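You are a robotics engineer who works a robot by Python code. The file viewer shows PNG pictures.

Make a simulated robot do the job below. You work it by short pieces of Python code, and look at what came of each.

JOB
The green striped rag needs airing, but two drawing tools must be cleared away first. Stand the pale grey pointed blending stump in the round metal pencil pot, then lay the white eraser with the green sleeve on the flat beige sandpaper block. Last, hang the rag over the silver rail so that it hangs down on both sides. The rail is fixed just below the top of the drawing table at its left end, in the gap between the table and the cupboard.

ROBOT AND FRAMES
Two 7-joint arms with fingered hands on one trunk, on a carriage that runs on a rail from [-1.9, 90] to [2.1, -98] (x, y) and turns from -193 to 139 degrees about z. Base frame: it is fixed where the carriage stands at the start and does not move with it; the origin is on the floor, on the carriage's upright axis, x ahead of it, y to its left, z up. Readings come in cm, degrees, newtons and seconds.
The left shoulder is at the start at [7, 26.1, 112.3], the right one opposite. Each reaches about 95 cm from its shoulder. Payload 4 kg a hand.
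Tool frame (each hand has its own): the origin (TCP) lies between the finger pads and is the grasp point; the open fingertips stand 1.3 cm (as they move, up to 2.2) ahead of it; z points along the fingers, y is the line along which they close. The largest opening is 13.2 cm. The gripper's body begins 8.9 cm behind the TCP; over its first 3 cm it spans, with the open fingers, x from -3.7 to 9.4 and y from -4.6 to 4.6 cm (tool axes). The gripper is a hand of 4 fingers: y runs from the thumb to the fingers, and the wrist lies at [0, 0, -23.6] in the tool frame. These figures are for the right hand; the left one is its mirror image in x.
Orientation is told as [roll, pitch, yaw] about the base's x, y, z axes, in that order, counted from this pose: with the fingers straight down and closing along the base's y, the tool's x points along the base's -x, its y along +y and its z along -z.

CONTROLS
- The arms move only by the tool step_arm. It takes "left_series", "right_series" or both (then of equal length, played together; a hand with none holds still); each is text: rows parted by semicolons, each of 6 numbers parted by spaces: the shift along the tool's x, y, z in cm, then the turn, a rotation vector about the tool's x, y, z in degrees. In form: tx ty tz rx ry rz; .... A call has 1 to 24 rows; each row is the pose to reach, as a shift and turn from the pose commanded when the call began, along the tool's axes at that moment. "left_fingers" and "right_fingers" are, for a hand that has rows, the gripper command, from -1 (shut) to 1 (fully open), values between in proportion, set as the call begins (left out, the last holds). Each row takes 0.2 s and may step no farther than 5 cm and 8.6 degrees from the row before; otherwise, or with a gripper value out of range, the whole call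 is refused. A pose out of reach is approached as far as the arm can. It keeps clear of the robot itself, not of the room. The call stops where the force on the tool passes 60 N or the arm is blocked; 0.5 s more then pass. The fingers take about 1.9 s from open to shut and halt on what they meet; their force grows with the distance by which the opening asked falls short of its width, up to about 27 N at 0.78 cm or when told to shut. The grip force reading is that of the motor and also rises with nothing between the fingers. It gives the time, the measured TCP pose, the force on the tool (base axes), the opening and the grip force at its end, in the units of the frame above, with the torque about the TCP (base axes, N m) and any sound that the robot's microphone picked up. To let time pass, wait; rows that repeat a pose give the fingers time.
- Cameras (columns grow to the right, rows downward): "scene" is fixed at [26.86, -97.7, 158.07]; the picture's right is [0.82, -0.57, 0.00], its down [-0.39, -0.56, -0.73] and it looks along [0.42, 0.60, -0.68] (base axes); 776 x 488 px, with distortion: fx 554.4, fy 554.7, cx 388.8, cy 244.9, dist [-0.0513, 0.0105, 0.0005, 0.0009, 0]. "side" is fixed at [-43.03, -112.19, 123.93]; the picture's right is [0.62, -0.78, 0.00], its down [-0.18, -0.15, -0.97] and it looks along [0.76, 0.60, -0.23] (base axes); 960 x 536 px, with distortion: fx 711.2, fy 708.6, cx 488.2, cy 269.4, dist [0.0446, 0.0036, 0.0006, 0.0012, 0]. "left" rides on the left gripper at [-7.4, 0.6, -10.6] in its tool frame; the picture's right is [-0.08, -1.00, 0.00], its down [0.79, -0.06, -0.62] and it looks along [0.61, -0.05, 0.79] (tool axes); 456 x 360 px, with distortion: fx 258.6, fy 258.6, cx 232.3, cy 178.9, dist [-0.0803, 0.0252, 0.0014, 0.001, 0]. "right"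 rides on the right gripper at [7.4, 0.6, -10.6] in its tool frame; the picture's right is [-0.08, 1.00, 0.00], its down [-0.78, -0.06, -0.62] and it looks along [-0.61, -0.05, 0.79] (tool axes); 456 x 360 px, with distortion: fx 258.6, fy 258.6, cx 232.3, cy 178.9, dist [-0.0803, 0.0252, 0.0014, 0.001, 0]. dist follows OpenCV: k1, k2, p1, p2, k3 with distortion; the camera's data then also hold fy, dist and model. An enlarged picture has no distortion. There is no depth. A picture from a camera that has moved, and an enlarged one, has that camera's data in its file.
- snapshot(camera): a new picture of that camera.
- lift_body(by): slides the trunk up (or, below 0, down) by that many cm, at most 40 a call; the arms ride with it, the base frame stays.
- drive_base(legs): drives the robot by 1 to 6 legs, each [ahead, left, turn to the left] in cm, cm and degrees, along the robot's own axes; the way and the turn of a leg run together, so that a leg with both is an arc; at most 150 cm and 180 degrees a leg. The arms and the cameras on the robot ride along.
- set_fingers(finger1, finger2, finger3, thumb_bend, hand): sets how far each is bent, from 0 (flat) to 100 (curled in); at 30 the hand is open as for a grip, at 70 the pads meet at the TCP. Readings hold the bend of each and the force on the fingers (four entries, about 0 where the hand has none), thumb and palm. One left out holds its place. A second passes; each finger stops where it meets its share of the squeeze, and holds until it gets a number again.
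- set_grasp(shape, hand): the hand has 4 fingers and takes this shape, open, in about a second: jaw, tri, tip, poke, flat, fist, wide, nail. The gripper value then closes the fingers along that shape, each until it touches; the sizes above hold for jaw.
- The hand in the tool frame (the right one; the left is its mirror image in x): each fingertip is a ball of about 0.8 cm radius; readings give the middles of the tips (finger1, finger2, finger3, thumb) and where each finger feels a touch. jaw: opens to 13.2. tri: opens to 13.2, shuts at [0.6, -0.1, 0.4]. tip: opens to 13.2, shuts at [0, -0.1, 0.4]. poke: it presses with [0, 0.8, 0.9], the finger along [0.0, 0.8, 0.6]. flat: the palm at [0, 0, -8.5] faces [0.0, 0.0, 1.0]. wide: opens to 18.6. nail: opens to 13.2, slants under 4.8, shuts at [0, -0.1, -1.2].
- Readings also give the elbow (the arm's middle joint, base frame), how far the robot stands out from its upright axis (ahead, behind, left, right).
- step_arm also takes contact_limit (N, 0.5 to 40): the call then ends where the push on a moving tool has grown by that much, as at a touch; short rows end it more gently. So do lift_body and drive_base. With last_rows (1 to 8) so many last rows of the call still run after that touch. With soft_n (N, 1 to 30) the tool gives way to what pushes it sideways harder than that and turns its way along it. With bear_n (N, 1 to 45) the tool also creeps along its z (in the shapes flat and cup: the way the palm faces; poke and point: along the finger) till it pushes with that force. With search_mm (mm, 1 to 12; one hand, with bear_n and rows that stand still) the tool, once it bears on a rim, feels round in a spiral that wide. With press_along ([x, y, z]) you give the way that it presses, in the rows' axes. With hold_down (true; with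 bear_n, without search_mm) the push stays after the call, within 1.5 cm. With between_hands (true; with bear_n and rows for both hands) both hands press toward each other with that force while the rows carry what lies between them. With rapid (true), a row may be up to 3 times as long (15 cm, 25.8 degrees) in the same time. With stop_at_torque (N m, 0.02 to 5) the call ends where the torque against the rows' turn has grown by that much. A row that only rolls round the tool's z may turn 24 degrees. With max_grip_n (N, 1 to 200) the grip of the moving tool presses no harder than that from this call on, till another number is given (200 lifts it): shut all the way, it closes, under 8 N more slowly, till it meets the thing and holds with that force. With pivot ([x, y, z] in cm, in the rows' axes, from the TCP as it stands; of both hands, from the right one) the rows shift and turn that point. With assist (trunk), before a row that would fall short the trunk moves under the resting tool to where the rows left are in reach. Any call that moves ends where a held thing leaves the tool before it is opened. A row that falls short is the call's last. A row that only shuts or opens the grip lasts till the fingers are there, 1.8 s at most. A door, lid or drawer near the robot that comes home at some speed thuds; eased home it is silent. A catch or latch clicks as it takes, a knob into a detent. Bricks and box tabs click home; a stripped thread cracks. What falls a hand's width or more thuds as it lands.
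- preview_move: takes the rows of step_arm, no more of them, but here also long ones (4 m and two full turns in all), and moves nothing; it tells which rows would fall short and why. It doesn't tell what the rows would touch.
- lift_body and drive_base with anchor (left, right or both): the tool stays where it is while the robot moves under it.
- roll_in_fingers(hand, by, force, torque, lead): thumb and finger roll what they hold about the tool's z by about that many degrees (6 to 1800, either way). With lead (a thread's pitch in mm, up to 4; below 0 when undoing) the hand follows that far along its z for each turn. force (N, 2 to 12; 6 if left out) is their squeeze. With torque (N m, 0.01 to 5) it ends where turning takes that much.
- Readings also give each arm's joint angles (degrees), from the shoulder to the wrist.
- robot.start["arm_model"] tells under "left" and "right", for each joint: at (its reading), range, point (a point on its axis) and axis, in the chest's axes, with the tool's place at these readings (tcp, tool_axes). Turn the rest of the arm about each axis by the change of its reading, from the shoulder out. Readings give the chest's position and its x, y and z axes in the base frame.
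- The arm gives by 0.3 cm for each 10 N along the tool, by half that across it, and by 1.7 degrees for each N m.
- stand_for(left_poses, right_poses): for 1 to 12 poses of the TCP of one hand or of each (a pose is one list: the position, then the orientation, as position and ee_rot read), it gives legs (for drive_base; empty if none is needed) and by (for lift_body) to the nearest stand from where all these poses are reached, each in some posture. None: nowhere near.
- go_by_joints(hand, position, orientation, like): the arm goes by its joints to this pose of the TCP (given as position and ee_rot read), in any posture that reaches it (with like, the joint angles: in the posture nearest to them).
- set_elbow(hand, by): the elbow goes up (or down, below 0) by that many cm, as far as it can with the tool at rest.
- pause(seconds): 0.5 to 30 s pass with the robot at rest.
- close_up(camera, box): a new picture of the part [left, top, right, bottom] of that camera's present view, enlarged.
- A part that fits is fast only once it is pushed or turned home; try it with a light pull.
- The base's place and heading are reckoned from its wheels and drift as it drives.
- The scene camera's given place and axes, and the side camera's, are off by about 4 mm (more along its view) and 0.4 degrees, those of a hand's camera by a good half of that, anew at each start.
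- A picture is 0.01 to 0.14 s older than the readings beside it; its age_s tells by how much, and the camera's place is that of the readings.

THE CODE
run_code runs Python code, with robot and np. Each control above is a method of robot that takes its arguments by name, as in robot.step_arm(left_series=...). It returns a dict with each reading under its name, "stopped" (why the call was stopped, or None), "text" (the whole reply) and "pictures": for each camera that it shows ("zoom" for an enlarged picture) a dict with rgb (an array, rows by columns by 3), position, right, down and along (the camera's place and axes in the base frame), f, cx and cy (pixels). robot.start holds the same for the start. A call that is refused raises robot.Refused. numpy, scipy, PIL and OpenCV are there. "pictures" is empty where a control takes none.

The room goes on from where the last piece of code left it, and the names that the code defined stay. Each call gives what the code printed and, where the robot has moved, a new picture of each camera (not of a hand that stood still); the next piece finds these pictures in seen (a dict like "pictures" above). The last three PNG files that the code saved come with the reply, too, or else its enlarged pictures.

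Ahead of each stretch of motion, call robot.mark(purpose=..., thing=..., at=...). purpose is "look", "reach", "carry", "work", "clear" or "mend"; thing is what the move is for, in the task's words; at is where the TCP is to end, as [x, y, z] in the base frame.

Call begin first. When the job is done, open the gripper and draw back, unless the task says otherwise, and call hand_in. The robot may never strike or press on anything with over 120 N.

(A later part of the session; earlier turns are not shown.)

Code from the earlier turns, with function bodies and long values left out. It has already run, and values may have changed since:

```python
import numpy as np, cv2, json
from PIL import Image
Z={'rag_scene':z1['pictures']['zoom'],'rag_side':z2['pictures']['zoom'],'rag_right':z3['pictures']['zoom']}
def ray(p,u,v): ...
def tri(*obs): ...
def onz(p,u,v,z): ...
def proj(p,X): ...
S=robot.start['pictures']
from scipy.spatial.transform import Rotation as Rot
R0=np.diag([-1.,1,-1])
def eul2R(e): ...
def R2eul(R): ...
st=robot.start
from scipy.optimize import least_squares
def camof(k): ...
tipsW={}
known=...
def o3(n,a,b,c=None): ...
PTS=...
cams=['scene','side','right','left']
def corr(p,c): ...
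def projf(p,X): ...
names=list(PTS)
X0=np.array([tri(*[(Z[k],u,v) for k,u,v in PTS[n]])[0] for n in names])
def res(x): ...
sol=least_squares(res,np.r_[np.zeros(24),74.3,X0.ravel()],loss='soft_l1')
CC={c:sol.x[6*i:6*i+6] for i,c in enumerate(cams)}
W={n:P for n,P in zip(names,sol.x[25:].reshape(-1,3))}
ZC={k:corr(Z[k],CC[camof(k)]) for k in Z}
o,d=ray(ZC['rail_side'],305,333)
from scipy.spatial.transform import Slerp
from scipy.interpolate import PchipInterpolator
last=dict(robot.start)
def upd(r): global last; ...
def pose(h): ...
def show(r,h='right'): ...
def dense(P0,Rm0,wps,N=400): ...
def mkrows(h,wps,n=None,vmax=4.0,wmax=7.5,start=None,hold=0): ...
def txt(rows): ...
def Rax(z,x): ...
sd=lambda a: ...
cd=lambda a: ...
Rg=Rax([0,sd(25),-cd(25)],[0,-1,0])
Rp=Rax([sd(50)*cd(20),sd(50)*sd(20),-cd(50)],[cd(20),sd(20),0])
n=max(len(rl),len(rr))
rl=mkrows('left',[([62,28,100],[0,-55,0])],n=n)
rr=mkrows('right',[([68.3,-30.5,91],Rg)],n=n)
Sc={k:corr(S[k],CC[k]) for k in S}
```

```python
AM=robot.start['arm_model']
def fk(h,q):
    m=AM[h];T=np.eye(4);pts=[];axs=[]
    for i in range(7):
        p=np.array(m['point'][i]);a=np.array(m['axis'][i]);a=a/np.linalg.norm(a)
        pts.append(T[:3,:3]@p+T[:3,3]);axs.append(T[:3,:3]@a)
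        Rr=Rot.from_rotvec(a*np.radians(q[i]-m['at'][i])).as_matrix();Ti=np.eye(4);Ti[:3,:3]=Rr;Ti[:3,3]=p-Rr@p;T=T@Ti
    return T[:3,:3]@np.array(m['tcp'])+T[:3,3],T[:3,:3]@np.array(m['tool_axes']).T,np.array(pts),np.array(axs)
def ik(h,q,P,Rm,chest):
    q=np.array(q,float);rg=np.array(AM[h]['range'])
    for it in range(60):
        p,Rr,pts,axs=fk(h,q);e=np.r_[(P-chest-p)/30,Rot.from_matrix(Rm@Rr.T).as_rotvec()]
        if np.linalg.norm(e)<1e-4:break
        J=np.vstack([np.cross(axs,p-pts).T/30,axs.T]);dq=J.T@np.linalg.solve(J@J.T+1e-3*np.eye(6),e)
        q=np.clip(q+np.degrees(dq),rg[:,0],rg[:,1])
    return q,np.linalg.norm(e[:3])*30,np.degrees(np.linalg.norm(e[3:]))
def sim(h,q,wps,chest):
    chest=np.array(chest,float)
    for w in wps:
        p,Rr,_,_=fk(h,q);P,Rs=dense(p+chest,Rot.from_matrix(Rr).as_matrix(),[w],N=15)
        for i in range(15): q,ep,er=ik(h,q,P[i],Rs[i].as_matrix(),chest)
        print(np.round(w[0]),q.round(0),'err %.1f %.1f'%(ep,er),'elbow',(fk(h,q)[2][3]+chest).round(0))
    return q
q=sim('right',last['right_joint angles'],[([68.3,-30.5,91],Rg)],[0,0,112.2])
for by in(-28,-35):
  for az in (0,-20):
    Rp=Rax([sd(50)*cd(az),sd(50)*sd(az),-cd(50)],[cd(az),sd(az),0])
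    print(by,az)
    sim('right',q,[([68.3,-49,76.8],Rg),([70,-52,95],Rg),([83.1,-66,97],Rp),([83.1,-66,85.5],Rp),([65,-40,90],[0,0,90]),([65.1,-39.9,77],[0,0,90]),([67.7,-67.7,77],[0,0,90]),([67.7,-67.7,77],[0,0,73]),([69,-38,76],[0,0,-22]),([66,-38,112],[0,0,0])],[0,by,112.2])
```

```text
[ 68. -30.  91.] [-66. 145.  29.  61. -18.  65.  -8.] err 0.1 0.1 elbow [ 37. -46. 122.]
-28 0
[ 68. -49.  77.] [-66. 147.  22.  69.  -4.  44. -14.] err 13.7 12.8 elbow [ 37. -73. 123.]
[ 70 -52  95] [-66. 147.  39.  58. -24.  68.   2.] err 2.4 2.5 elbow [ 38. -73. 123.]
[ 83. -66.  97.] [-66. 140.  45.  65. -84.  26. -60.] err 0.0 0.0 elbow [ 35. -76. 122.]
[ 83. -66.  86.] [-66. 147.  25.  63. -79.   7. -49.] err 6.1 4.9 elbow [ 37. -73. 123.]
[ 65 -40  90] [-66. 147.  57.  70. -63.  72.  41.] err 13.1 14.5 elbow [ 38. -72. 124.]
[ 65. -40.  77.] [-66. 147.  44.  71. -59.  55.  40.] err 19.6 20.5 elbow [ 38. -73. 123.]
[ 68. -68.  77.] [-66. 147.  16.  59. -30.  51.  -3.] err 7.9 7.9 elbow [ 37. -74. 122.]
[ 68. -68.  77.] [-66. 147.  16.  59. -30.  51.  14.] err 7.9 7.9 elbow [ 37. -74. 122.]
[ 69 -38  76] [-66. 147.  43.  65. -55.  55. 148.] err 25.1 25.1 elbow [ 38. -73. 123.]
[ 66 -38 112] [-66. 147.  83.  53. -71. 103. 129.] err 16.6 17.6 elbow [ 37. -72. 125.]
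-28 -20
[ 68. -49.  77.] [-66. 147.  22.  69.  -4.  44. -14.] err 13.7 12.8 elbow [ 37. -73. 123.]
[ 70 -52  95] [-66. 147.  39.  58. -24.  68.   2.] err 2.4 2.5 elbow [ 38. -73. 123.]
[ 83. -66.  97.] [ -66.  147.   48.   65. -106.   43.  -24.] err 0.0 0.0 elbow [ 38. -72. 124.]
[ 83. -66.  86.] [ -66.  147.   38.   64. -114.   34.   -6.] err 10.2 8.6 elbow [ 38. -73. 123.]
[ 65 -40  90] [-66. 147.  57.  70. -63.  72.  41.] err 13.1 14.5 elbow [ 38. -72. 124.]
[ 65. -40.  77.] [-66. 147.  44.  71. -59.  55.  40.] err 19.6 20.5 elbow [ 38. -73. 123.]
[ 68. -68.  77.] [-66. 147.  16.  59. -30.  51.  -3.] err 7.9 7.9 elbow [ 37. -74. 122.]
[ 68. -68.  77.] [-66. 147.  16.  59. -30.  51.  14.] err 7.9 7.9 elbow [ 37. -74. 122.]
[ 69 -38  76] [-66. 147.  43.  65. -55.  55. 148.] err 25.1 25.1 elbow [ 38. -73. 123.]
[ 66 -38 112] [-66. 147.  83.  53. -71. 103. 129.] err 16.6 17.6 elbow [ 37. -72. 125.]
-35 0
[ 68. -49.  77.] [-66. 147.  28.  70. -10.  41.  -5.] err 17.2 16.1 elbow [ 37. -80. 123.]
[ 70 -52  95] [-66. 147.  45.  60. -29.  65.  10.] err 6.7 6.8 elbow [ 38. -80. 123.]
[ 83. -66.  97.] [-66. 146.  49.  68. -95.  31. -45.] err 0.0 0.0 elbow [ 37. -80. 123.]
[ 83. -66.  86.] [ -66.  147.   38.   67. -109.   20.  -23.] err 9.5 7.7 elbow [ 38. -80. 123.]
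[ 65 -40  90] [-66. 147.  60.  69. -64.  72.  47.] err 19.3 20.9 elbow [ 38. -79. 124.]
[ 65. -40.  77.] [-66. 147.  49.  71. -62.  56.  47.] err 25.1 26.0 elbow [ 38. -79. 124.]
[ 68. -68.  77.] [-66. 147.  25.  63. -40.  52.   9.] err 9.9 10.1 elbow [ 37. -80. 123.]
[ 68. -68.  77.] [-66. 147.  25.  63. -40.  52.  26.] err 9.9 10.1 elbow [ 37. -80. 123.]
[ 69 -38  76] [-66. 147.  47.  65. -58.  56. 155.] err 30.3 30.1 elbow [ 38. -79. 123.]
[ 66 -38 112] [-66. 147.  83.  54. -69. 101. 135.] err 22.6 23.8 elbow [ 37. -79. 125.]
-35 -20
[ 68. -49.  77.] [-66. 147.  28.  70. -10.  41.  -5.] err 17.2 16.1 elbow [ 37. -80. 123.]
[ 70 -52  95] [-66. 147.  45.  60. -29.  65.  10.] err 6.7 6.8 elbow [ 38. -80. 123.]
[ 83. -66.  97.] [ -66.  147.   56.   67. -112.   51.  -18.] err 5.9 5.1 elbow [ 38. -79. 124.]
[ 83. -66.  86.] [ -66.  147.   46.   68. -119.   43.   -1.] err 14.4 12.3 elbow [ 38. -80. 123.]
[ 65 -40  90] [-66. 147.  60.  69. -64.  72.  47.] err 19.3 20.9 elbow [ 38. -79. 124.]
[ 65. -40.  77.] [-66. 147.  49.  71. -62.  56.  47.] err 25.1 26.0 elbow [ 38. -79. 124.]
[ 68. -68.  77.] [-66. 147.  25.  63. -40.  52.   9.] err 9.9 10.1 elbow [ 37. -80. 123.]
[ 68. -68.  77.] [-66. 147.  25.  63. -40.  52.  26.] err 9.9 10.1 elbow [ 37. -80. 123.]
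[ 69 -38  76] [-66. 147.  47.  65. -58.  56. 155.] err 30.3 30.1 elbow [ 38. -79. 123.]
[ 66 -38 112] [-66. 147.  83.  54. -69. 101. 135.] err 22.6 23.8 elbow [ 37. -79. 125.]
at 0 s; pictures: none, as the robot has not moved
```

```python
def absrows(h,wps,dy=0,dz=0):
    P0,Rm0=pose(h);rows=[]
    for p,e in wps:
        Rm=eul2R(e) if np.ndim(e)==1 else e
        rows.append(np.r_[Rm0.T@(np.array(p,float)-[0,dy,dz]-P0),Rot.from_matrix(Rm0.T@Rm).as_rotvec(degrees=True)])
    return rows
Rp=Rax([sd(50),0,-cd(50)],[1,0,0])
chain=[([68.3,-58.5,91],Rg),([68.3,-49,76.8],Rg),([70,-52,95],Rg),([83.1,-66,97],Rp),([83.1,-66,85.5],Rp),([65,-40,90],[0,0,90]),([65.1,-39.9,77],[0,0,90])]
print(robot.preview_move(right_series=txt(absrows('right',chain,dy=-28)))['text'])
def iknull(h,q,P,Rm,chest,it=40):
    rg=np.array(AM[h]['range']);mid=rg.mean(1);hw=(rg[:,1]-rg[:,0])/2
    def f(q):
        p,Rr,pts,axs=fk(h,q)
        return np.r_[(P-chest-p)*3,Rot.from_matrix(Rm@Rr.T).as_rotvec(degrees=True),0.6*((q-mid)/hw)**3,0.05*(q-mid)/hw]
    s=least_squares(f,np.clip(q,rg[:,0]+.01,rg[:,1]-.01),bounds=(rg[:,0],rg[:,1]),max_nfev=it*5)
    return s.x,np.linalg.norm(s.fun[:3])/3,np.linalg.norm(s.fun[3:6])
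def sim2(h,q,wps,chest):
    chest=np.array(chest,float)
    for p,e in wps:
        Rm=eul2R(e) if np.ndim(e)==1 else e
        q,ep,er=iknull(h,q,np.array(p,float),Rm,chest)
        print(np.round(p),q.round(0),'err %.1f %.1f'%(ep,er),'elbow',(fk(h,q)[2][3]+chest).round(0))
    return q
q=sim2('right',[80,30,-60,60,0,60,0],chain+[([67.7,-67.7,77],[0,0,73]),([69,-38,76],[0,0,-22]),([66,-38,112],[0,0,0])],[0,-28,112.2])
```

```text
right hand would fall short: row 4, 6, 7 (row 4: joint 3, 7 at its end (1 is at the shoulder); short by 3.7 cm and 51.0 degrees; another posture of the arm reaches the last pose; with assist the robot looks for a place from which the rows are in reach)
right fingertips at the last pose, as now bent (base frame): [[57.7, -14.2, 76.4], [57.7, -11.9, 76.4], [57.7, -9.6, 76.4], [72.6, -11.9, 76.5]]
[ 68. -58.  91.] [ 88.  43. -91.  54. -65.  83.   9.] err 0.0 0.0 elbow [ 36. -77. 111.]
[ 68. -49.  77.] [ 72.  34. -84.  53. -75.  71.  13.] err 0.0 0.0 elbow [ 38. -72. 103.]
[ 70 -52  95] [ 92.  36. -92.  52. -64.  84.  14.] err 0.0 0.0 elbow [ 39. -74. 113.]
[ 83. -66.  97.] [  89.   47.  -85.   66. -112.   47.  -64.] err 0.0 0.0 elbow [ 35. -79. 112.]
[ 83. -66.  86.] [  79.   46.  -85.   63. -118.   37.  -60.] err 0.0 0.0 elbow [ 35. -79. 107.]
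[ 65 -40  90] [  97.   21. -102.   64.  -80.   85.   42.] err 0.0 0.0 elbow [ 43. -65. 116.]
[ 65. -40.  77.] [ 83.  19. -97.  60. -91.  78.  41.] err 0.0 0.0 elbow [ 43. -64. 107.]
[ 68. -68.  77.] [ 81.  42. -93.  52. -90.  79.  27.] err 0.0 0.0 elbow [ 36. -77. 107.]
[ 69 -38  76] [ 81.  11. -95.  44. -91.  79. 145.] err 0.0 0.0 elbow [ 44. -58. 106.]
[ 66 -38 112] [ 118.   11. -110.   44.  -61.  100.  122.] err 0.0 0.0 elbow [ 40. -58. 128.]
at 0 s; pictures: scene, side
```

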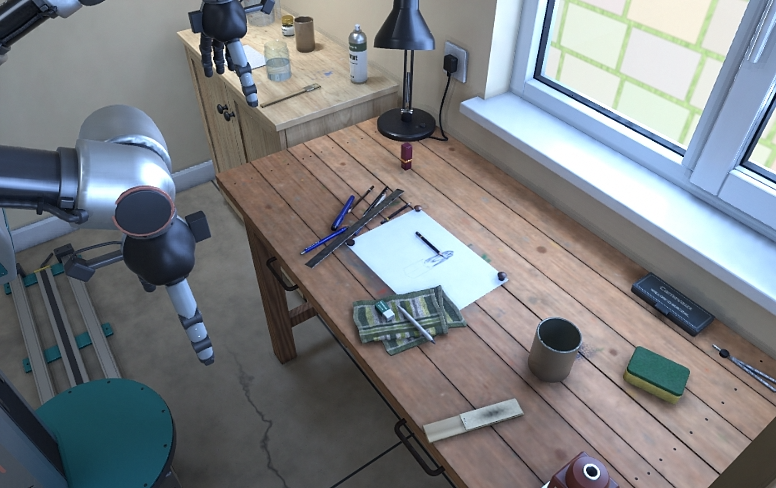

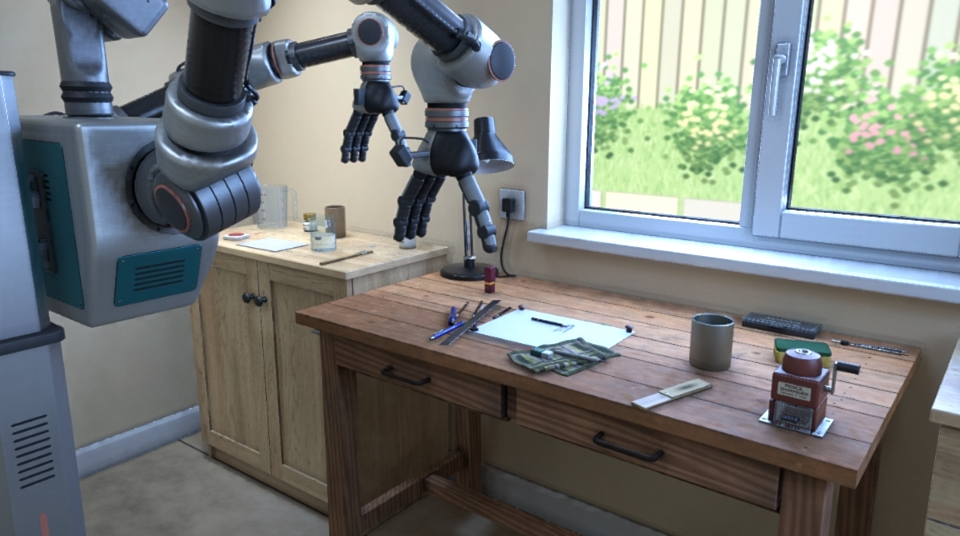

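```python
qa=np.array(last['right_joint angles']);qb=np.array([88,43,-91,54,-65,83,9.])
for t in np.linspace(0,1,9):
    p,Rr,pts,_=fk('right',qa+(qb-qa)*t);print((p+[0,0,112.2]).round(0),(pts[3]+[0,0,112.2]).round(0),(pts[5]+[0,0,112.2]).round(0))
robot.mark(purpose='look',thing='silver rail, hidden in the gap between the table and the cupboard',at=[62,28,100])
r=upd(robot.step_arm(left_series=txt(mkrows('left',[([62,28,100],[0,-55,0])]))))
show(r,'left')
```

```text
[ 31. -47. 105.] [ -0. -48. 142.] [ 31. -47. 129.]
[ 33. -51. 104.] [ -2. -54. 135.] [ 30. -54. 127.]
[ 36. -54. 101.] [ -1. -59. 127.] [ 32. -61. 123.]
[ 41. -55.  97.] [  2. -62. 120.] [ 35. -64. 117.]
[ 46. -53.  92.] [  8. -63. 114.] [ 41. -65. 112.]
[ 52. -49.  89.] [ 15. -63. 109.] [ 48. -62. 109.]
[ 58. -43.  88.] [ 23. -60. 108.] [ 56. -57. 107.]
[ 64. -37.  88.] [ 30. -55. 108.] [ 63. -49. 108.]
[ 68. -30.  91.] [ 36. -49. 111.] [ 68. -40. 112.]
stopped: None | t 2.9
  left position [62.05, 27.97, 99.89]
  left ee_rot [0.0, -54.9, -0.4]
  left wrist_force [0.1, -0.3, 0.0]
  left torque [0.02, 0.01, 0.01]
  left finger_gap 13.2
  left gripper_force 0.0
  left finger forces [0.0, 0.0, 0.1, 0.0, 0.1, 0.0]
  left fingertips [[-2.34, 7.43, 0.46], [-0.02, 7.41, 0.5], [2.33, 7.45, 0.5], [-0.11, -7.61, 0.45]]
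  left joint angles [111.1, 60.3, -104.6, 121.9, -131.1, 64.4, -16.6]
  left elbow [27.05, 56.97, 119.24]
  base [-0.28, -0.22, 0.1] chest [-0.14, -0.1, 112.4]
at 3 s; pictures: scene, left, side
```

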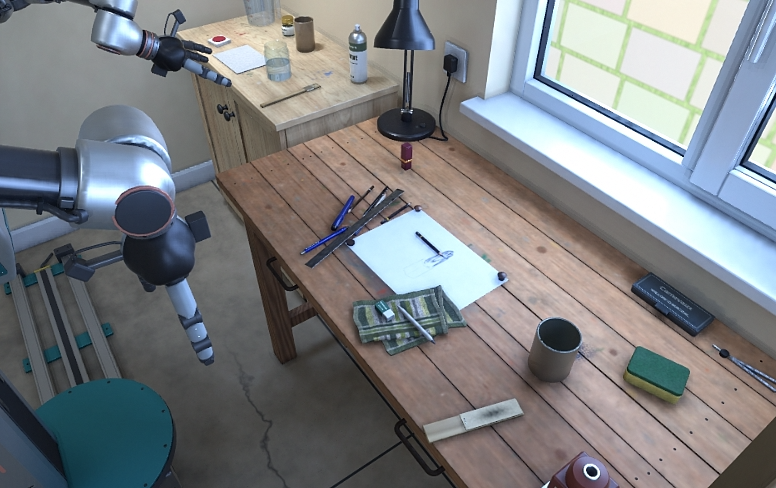

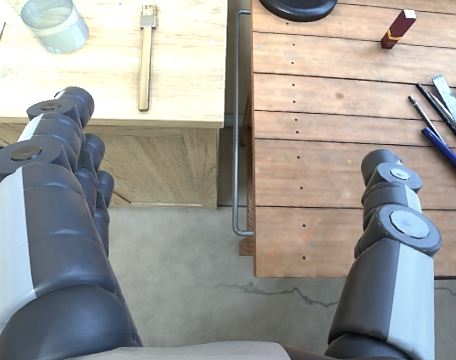

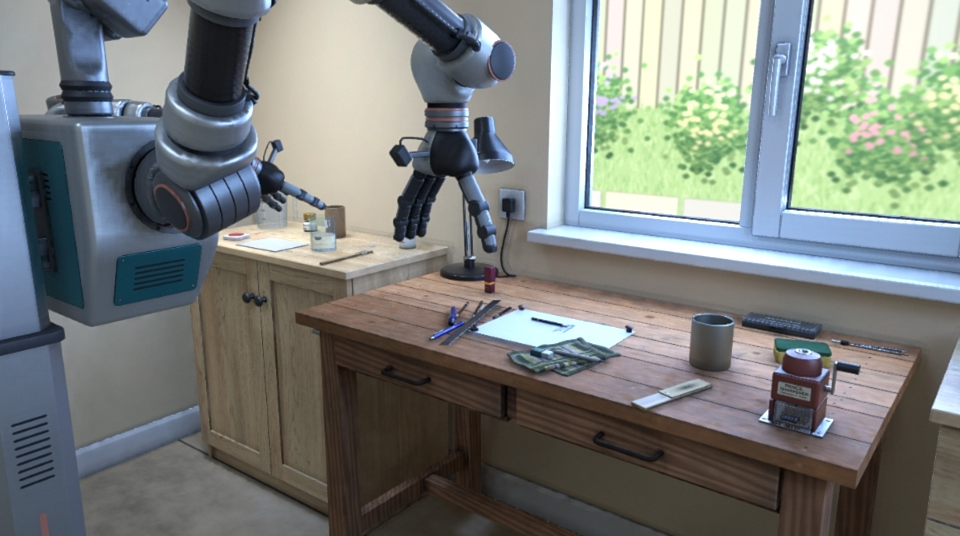

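```python
L1=seen['left']
Z['rail1_left']=robot.close_up(camera='left',box=[150,100,340,290])['pictures']['zoom']
Z['rail2_left']=robot.close_up(camera='left',box=[150,0,340,150])['pictures']['zoom']
for k in('rail1_left','rail2_left'):
    Image.fromarray(Z[k]['rgb']).resize((912,720),Image.LANCZOS).save(k+'.png')
```

```text
at 3 s; pictures: rail1_left.png, rail2_left.png
```

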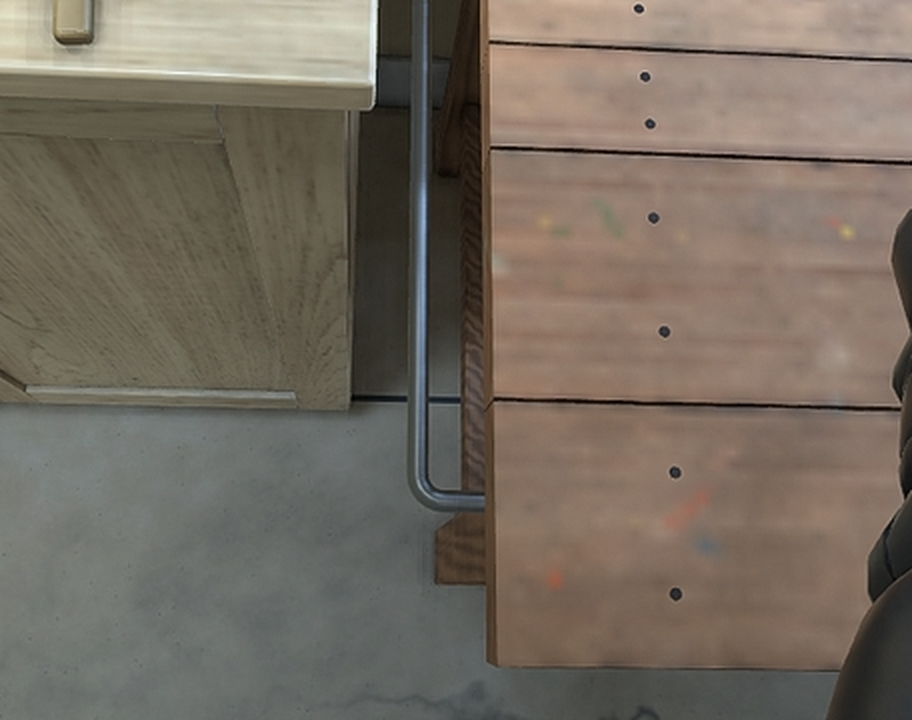

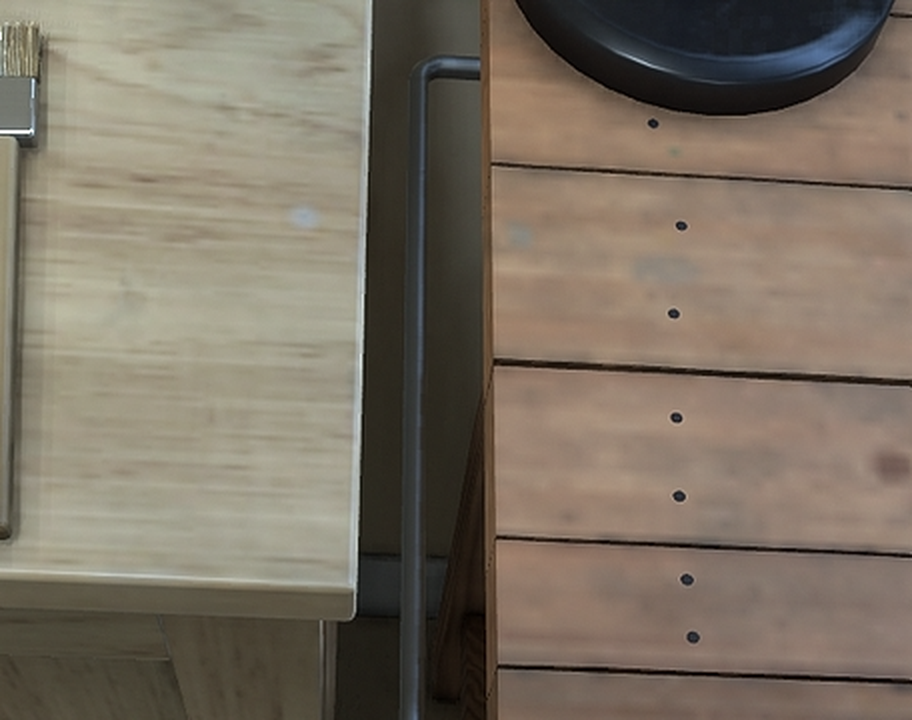

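```python
A=Z['rail1_left'];B=Z['rail2_left']
h2=lambda u,v:((u+.5)/2-.5,(v+.5)/2-.5)
print('table corner',onz(A,*h2(497,666),75.2),'hole1',onz(A,*h2(676,594),75.2),'hole2',onz(A,*h2(675,472),75.2),'g1',onz(A,*h2(494,400),75.2),'g2',onz(A,*h2(491,148),75.2),'g4',onz(B,*h2(491,164),75.2))
print('cup corner',onz(A,*h2(374,82),80.0),onz(B,*h2(370,10),80),'cup body',tri((A,*h2(357,112)),(ZC['gap_side'],362,203)))
print('rail corner',tri((A,*h2(424,496)),(ZC['rail_side'],305,331)))
for z in(67,68,69):
    print(z,[onz(A,*h2(u,v),z) for u,v in[(418,480),(470,501),(421,20),(408,400),(428,400)]],onz(B,*h2(418,80),z),onz(B,*h2(460,68),z))
print('leg',onz(A,*h2(436,583),0),onz(A,*h2(436,527),0),'cup foot',onz(A,*h2(350,408),0))
print('holes tri',tri((A,*h2(676,594)),(ZC['gap_side'],243,349),(ZC['gap_scene'],149.5,369.5)))
print('brush end',onz(A,*h2(75,38),80.5))
```

```text
table corner [55.09 22.9  75.2 ] hole1 [57.84 16.2  75.2 ] hole2 [62.37 16.04 75.2 ] g1 [64.83 23.13 75.2 ] g2 [75.67 23.4  75.2 ] g4 [97.88 24.01 75.2 ]
cup corner [75.71 28.51 80.  ] [99.29 29.14 80.  ] cup body (array([76.34, 28.74, 77.73]), [0.75, 0.75])
rail corner (array([61.63, 25.28, 68.35]), [0.06, 0.06])
67 [array([62.52, 25.45, 67.  ]), array([61.67, 23.  , 67.  ]), array([87.08, 26.18, 67.  ]), array([66.26, 26.06, 67.  ]), array([66.31, 25.11, 67.  ])] [111.9   26.79  67.  ] [112.94  24.69  67.  ]
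68 [array([62.41, 25.52, 68.  ]), array([61.58, 23.12, 68.  ]), array([86.42, 26.23, 68.  ]), array([66.07, 26.12, 68.  ]), array([66.12, 25.18, 68.  ])] [110.69  26.83  68.  ] [111.7   24.77  68.  ]
69 [array([62.3 , 25.58, 69.  ]), array([61.49, 23.24, 69.  ]), array([85.76, 26.28, 69.  ]), array([65.87, 26.17, 69.  ]), array([65.92, 25.26, 69.  ])] [109.48  26.86  69.  ] [110.47  24.86  69.  ]
leg [58.7 18.5  0. ] [64.84 18.69  0.  ] cup foot [78.07 29.28  0.  ]
holes tri (array([57.66, 16.33, 75.3 ]), [0.2, 0.12, 0.09])
brush end [76.42 39.52 80.5 ]
at 3 s; pictures: none, as the robot has not moved
```

```python
robot.mark(purpose='reach',thing='pale grey blending stump',at=[68.3,-54.9,89.5])
r=upd(robot.go_by_joints(hand='right',position=[67.7,-26.9,89.5],orientation=[0,-25,90],like=[86,38,-91,54,-68,83,12]));show(r)
if r['stopped'] is None:
    r=upd(robot.drive_base(legs=[[0.6,-28,0]]));show(r)
    r=upd(robot.set_grasp(shape='tip',hand='right'));show(r)
```

```text
stopped: None | t 6.7
  right position [67.68, -26.93, 89.46]
  right ee_rot [-0.2, -25.2, 90.0]
  right wrist_force [-0.6, 0.1, -0.5]
  right torque [0.04, 0.01, -0.05]
  right finger_gap 13.22
  right gripper_force 0.0
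  right finger forces [0.1, 0.1, 0.0, 0.1, 0.1, 0.0]
  right fingertips [[2.29, 7.46, 0.46], [-0.03, 7.34, 0.51], [-2.29, 7.43, 0.49], [-0.07, -7.52, 0.35]]
  right joint angles [84.5, 42.1, -86.7, 58.3, -68.9, 80.9, 13.6]
  right elbow [36.54, -48.88, 109.82]
  base [-0.28, -0.22, 0.1] chest [0.05, 0.01, 112.53]
stopped: None | t 9.3
  right position [68.03, -56.56, 89.48]
  right ee_rot [0.2, -25.0, 89.2]
  right wrist_force [0.3, 0.0, 0.6]
  right torque [0.02, 0.03, 0.04]
  right finger_gap 13.22
  right gripper_force 0.0
  right finger forces [0.1, 0.0, 0.0, 0.0, 0.0, 0.0]
  right fingertips [[2.29, 7.46, 0.46], [-0.03, 7.34, 0.51], [-2.29, 7.43, 0.49], [-0.07, -7.52, 0.35]]
  right joint angles [84.6, 42.0, -86.7, 58.1, -68.9, 81.1, 13.7]
  right elbow [36.77, -78.2, 109.68]
  base [0.69, -28.78, -0.8] chest [0.64, -28.89, 112.5]
stopped: None | t 10.2
  right position [68.05, -56.65, 89.54]
  right ee_rot [0.2, -25.0, 89.2]
  right wrist_force [0.5, -0.2, 0.7]
  right torque [-0.01, 0.01, -0.03]
  right finger_gap 13.23
  right gripper_force 0.0
  right finger forces [0.1, 0.1, 0.1, 0.0, 0.1, 0.0]
  right fingertips [[2.31, 10.11, -1.07], [-0.03, 7.34, 0.51], [-2.32, 10.17, -1.17], [0.04, -7.6, 0.39]]
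  right joint angles [84.6, 42.0, -86.7, 58.1, -68.9, 81.1, 13.7]
  right elbow [36.77, -78.2, 109.68]
  base [0.69, -28.79, -0.8] chest [0.62, -28.88, 112.6]
at 10 s; pictures: scene, right, left, side
```

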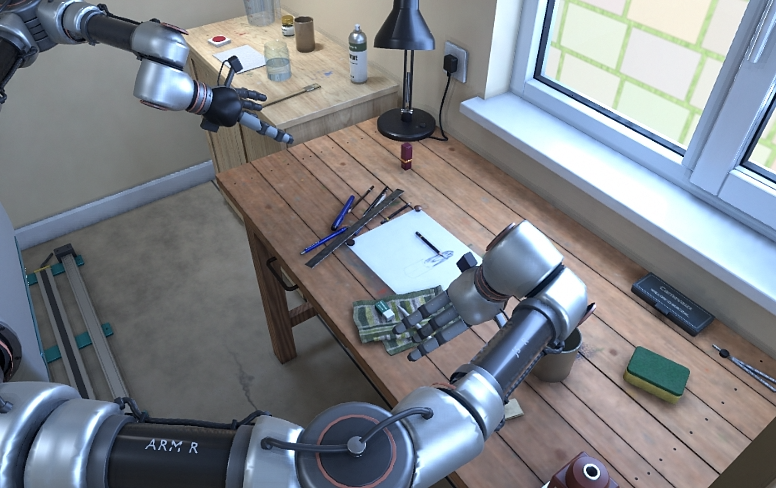

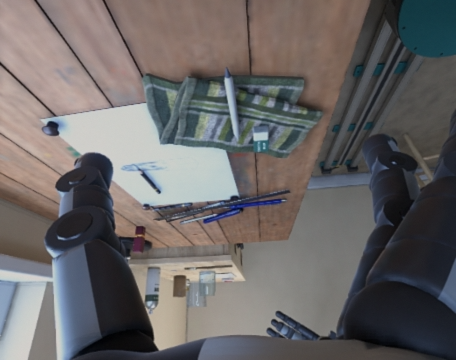

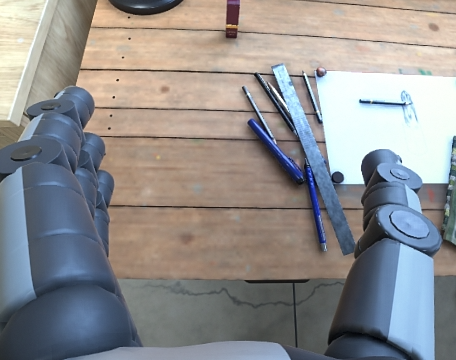

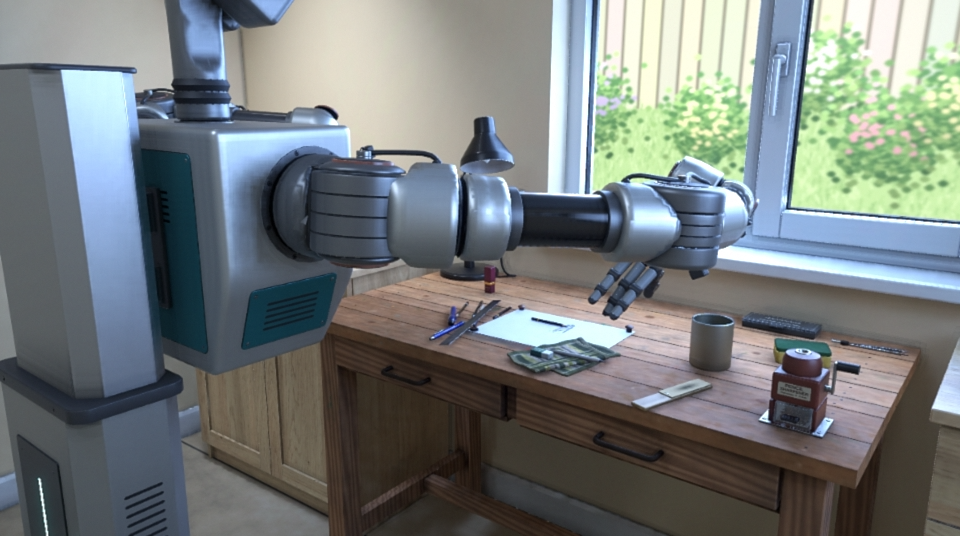

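```python
def zoom(name,cam,box,up=2):
    p=robot.close_up(camera=cam,box=box)['pictures']['zoom'];p=dict(p)
    if cam in('left','right') and up>1:
        im=Image.fromarray(p['rgb']);im=im.resize((im.width*up,im.height*up),Image.LANCZOS)
        p['rgb']=np.array(im);p['f']*=up;p['cx']=(p['cx']+.5)*up-.5;p['cy']=(p['cy']+.5)*up-.5
    elif cam in CC: p=corr(p,CC[cam])
    Image.fromarray(p['rgb']).save(name+'.png');V[name]=p;return p
V={}
p=zoom('r1','right',[135,40,330,180])
for n in('dark','light','TL','BL','bot1','bot2','TR','mid','fold','e1','e2','e3','e4'): print(n,proj(p,W[n]))
p=zoom('l1','left',[60,0,440,300])
for n in('Th1','Th2','Tg2','Tg3'): print(n,proj(p,W[n]))
```

```text
dark [432.5 182.2]
light [483.8 512.2]
TL [702.4 593.2]
BL [870.1 382.8]
bot1 [788.7 236. ]
bot2 [ 60.4 214.1]
TR [194.  527.6]
mid [129.5 531.7]
fold [262.6 228.1]
e1 [620.7 562.9]
e2 [561.  569.2]
e3 [619.9 478.3]
e4 [557.3 484.4]
Th1 [ 74.6 613. ]
Th2 [ 92.5 536.5]
Tg2 [ 20.1 329.8]
Tg3 [ 56.2 173. ]
at 10 s; pictures: r1.png, l1.png
```

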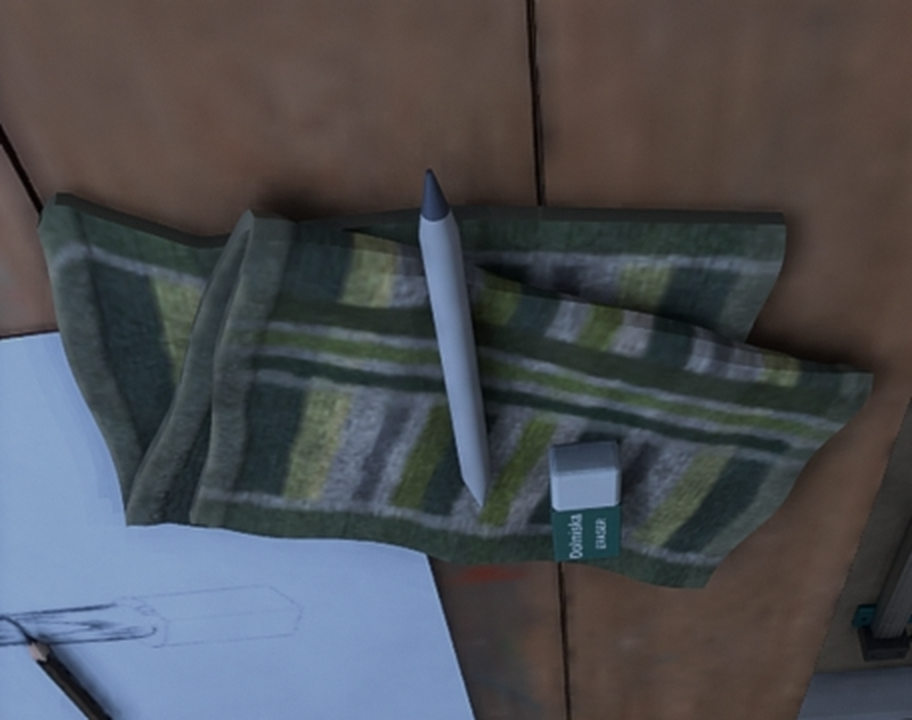

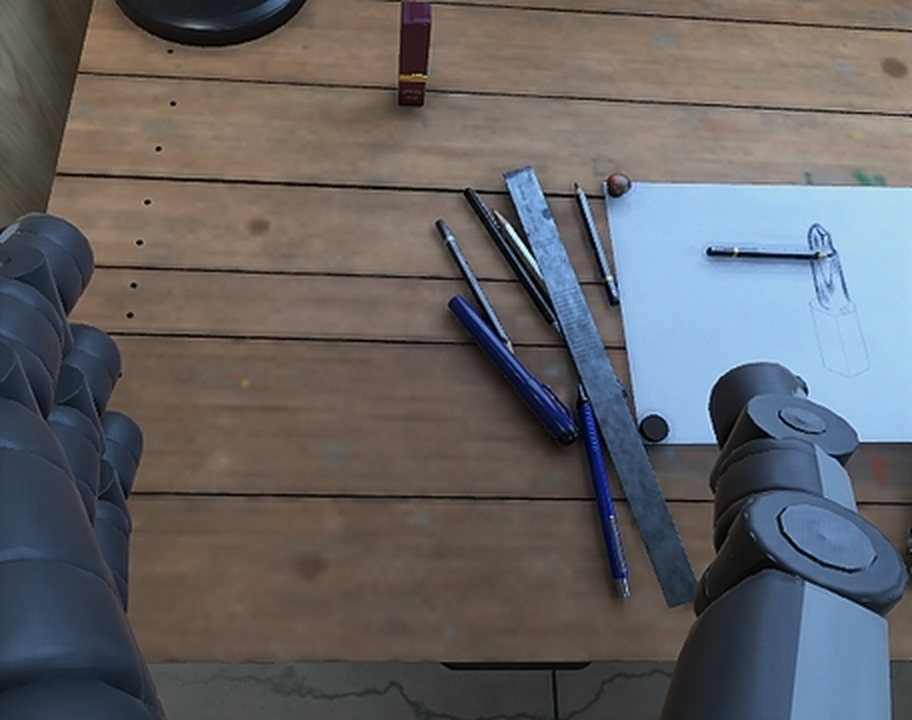

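```python
Rg=eul2R([0,-25,91.3])
G=np.array([68.4,-49.45,77.45])
gv=lambda gap:gap/6.6-1
robot.mark(purpose='reach',thing='pale grey blending stump',at=list(G))
r=upd(robot.step_arm(right_series=txt(mkrows('right',[(G-4*Rg[:,2],Rg)],n=8)),right_fingers=gv(2.6)));show(r)
p=zoom('r2','right',[130,70,340,240])
for n in('dark','light','bot1','fold','e3','e4'): print(n,proj(p,W[n]))
P,Rm=pose('right')
for t in last['right_fingertips']: print((P+Rm@t).round(2),proj(p,P+Rm@t))
p=zoom('s2','side',[505,290,645,385])
for t in last['right_fingertips']: print(proj(p,P+Rm@t))
```

```text
stopped: None | t 12.3
  right position [68.53, -51.31, 81.1]
  right ee_rot [-0.1, -25.1, 91.3]
  right wrist_force [-0.7, -0.2, -0.5]
  right torque [0.03, 0.01, -0.04]
  right finger_gap 3.05
  right gripper_force 0.0
  right finger forces [0.1, 0.0, 0.0, 0.0, 0.0, 0.0]
  right fingertips [[2.32, 10.36, -1.26], [0.01, 2.07, 0.48], [-2.3, 10.27, -1.15], [0.05, -2.85, 0.4]]
  right joint angles [77.6, 35.7, -87.6, 55.1, -70.7, 73.7, 12.0]
  right elbow [38.35, -74.69, 105.56]
  base [0.69, -28.79, -0.8] chest [0.63, -28.87, 112.6]
dark [440.6 108. ]
light [477.4 469.6]
bot1 [913. 179.]
fold [194.4 157.2]
e3 [652.7 449. ]
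e4 [574.1 454.1]
[ 58.23 -54.17  81.24] [1538.6  214.7]
[ 66.46 -51.16  80.66] [612.5 376.3]
[ 58.22 -49.94  83.1 ] [1311.   568.3]
[ 71.38 -51.12  80.72] [214.5 402.5]
[558.8 373.3]
[607.4 300.2]
[442.  286.6]
[680.5 259.8]
at 12 s; pictures: scene, right, side, r2.png, s2.png
```

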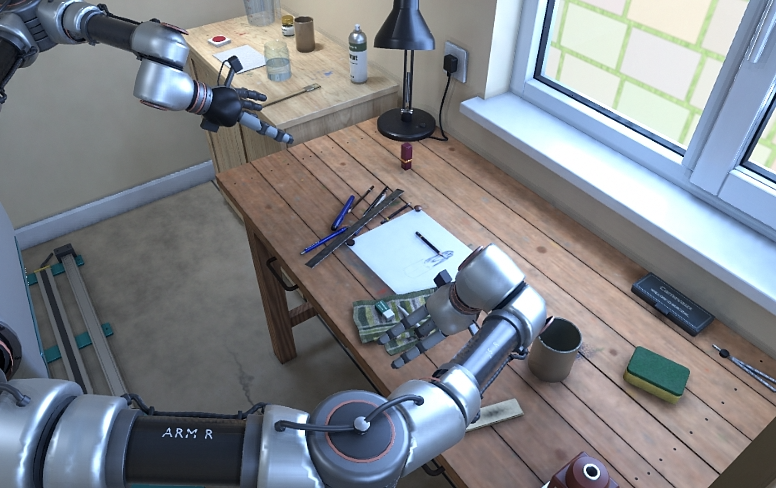

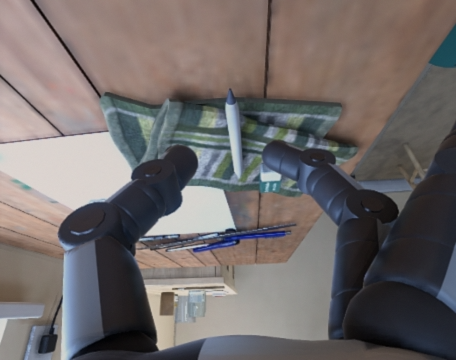

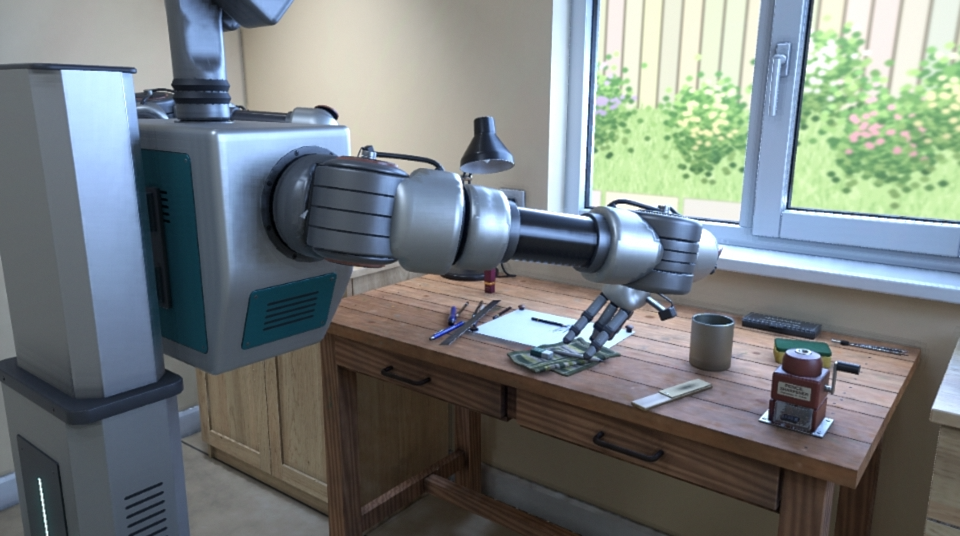

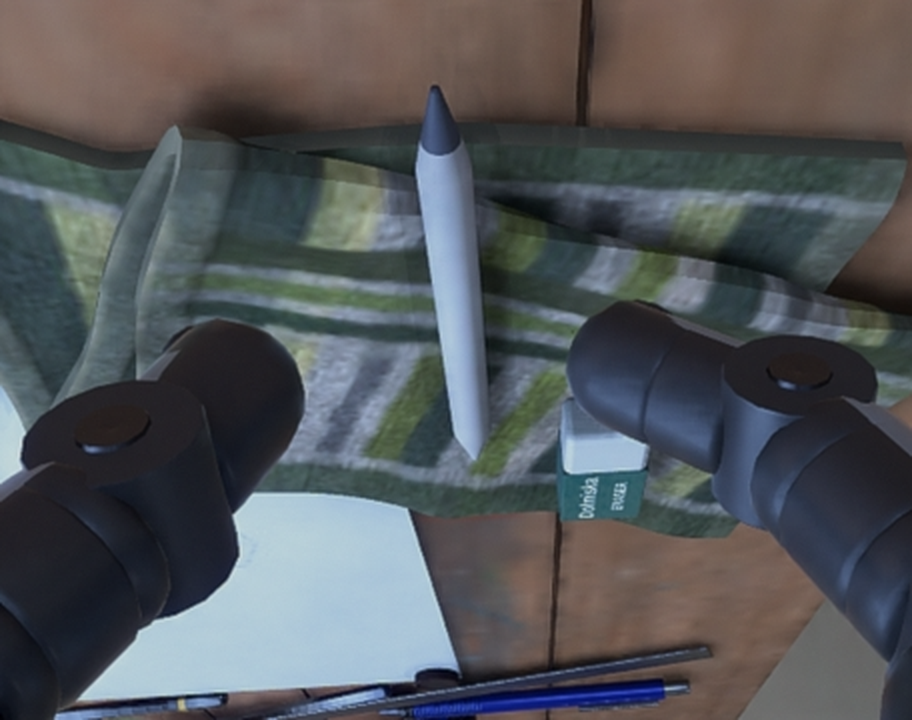

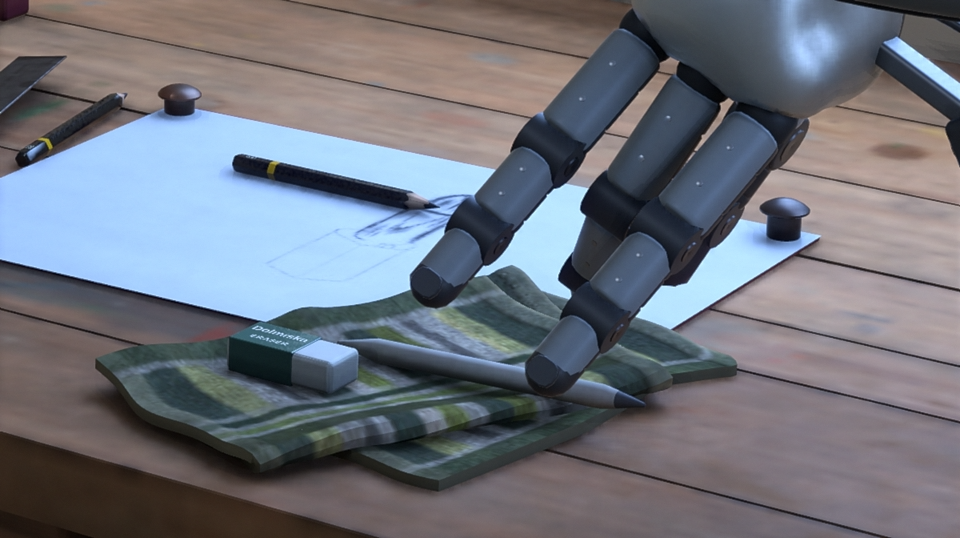

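```python
def rc(p):
    q=dict(p);q['position']=np.array(p['position'])-0.25*np.array(p['right'])+0.15*np.array(p['down']);return q
a,b=rc(V['r1']),rc(V['r2'])
for n,u1,u2 in[('dark',(429,169),(435,85)),('light',(483,507),(474,460)),('bot1',(785,226),(908,160)),('fold',(251,211),(177,127)),('e3',(622,471),(649,441)),('TL',(707,587),(735,536))]:
    print(n,tri((a,*u1),(b,*u2)),W[n].round(2))
print(tri((a,429,169),(b,435,85),(V['s2'],646,406)),tri((a,483,507),(b,474,460),(V['s2'],336,342)))
print('table pts',tri((a,540,205),(b,581,126)),tri((a,427,553),(b,409,507)),tri((a,560,563),(b,559,513)))
print('axis',[onz(b,u,v,76.6) for u,v in[(444,180),(449,230),(456,300)]])
r=upd(robot.snapshot(camera='right'));print(r.get('right_fingertips'),r.get('right_finger_gap'))
```

```text
dark (array([ 68.76, -51.4 ,  76.05]), [0.0, 0.0]) [ 68.42 -51.65  76.55]
light (array([ 68.46, -39.22,  75.78]), [0.02, 0.02]) [ 68.15 -39.68  76.12]
bot1 (array([ 61.  , -48.37,  75.25]), [0.03, 0.03]) [ 60.75 -48.48  75.54]
fold (array([ 72.72, -50.38,  75.54]), [0.02, 0.02]) [ 72.11 -50.59  76.18]
e3 (array([ 64.6 , -41.76,  76.79]), [0.07, 0.07]) [ 64.37 -41.92  76.94]
TL (array([ 61.33, -34.3 ,  76.1 ]), [0.07, 0.07]) [ 61.3  -34.28  76.2 ]
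(array([ 68.74, -51.59,  76.34]), [0.04, 0.07, 0.11]) (array([ 68.46, -39.43,  75.93]), [0.03, 0.04, 0.05])
table pts (array([ 66.47, -49.26,  74.91]), [0.01, 0.01]) (array([ 70.23, -37.84,  76.32]), [0.05, 0.05]) (array([ 66.22, -35.84,  75.78]), [0.04, 0.04])
axis [array([ 68.71, -50.07,  76.6 ]), array([ 68.69, -48.92,  76.6 ]), array([ 68.65, -47.02,  76.6 ])]
None None
at 12 s; pictures: none, as the robot has not moved
```

```python
G=np.array([68.45,-49.4,76.95])
robot.mark(purpose='reach',thing='pale grey blending stump',at=list(G))
r=upd(robot.step_arm(right_series=txt(mkrows('right',[(G,Rg)],n=6)),right_fingers=gv(2.2),contact_limit=2.5));show(r);print(r['text'][:300])
p=zoom('r3','right',[150,90,320,225])
P,Rm=pose('right')
for t in last['right_fingertips']: print((P+Rm@t).round(2))
p=zoom('s3','side',[530,320,630,385])
```

```text
stopped: None | t 14.7
  right position [68.32, -49.16, 76.92]
  right ee_rot [-0.2, -25.1, 91.3]
  right wrist_force [-0.6, 0.3, 0.4]
  right torque [-0.02, -0.02, -0.04]
  right finger_gap 2.24
  right gripper_force 0.0
  right finger forces [0.1, 0.0, 0.0, 0.0, 0.1, 0.0]
  right fingertips [[2.32, 10.36, -1.26], [-0.01, 1.8, 0.54], [-2.3, 10.27, -1.15], [-0.05, -2.1, 0.25]]
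  right joint angles [74.1, 33.0, -88.0, 53.5, -71.6, 69.9, 11.6]
  right elbow [38.79, -73.33, 103.56]
  base [0.69, -28.79, -0.8] chest [0.61, -28.87, 112.6]
clock: 14.7
left_position: [62.84, -1.75, 99.89]
left_ee_rot: [0.2, -55.0, -1.0]
left_wrist_force: [0.0, 0.2, -0.2]
left_torque: [-0.02, 0.01, 0.01]
left_finger_gap: 13.2
left_gripper_force: 0.0
left_shape: jaw
left_bend: [30.0, 30.0, 30.0, 30.0]
left_finger forces: [0.0, 0.0, 0.0, 0.0, 0.0, 0.0]
le
[ 58.02 -52.01  77.04]
[ 66.52 -48.96  76.43]
[ 58.01 -47.78  78.9 ]
[ 70.42 -48.96  76.72]
at 15 s; pictures: scene, right, side, r3.png, s3.png
```

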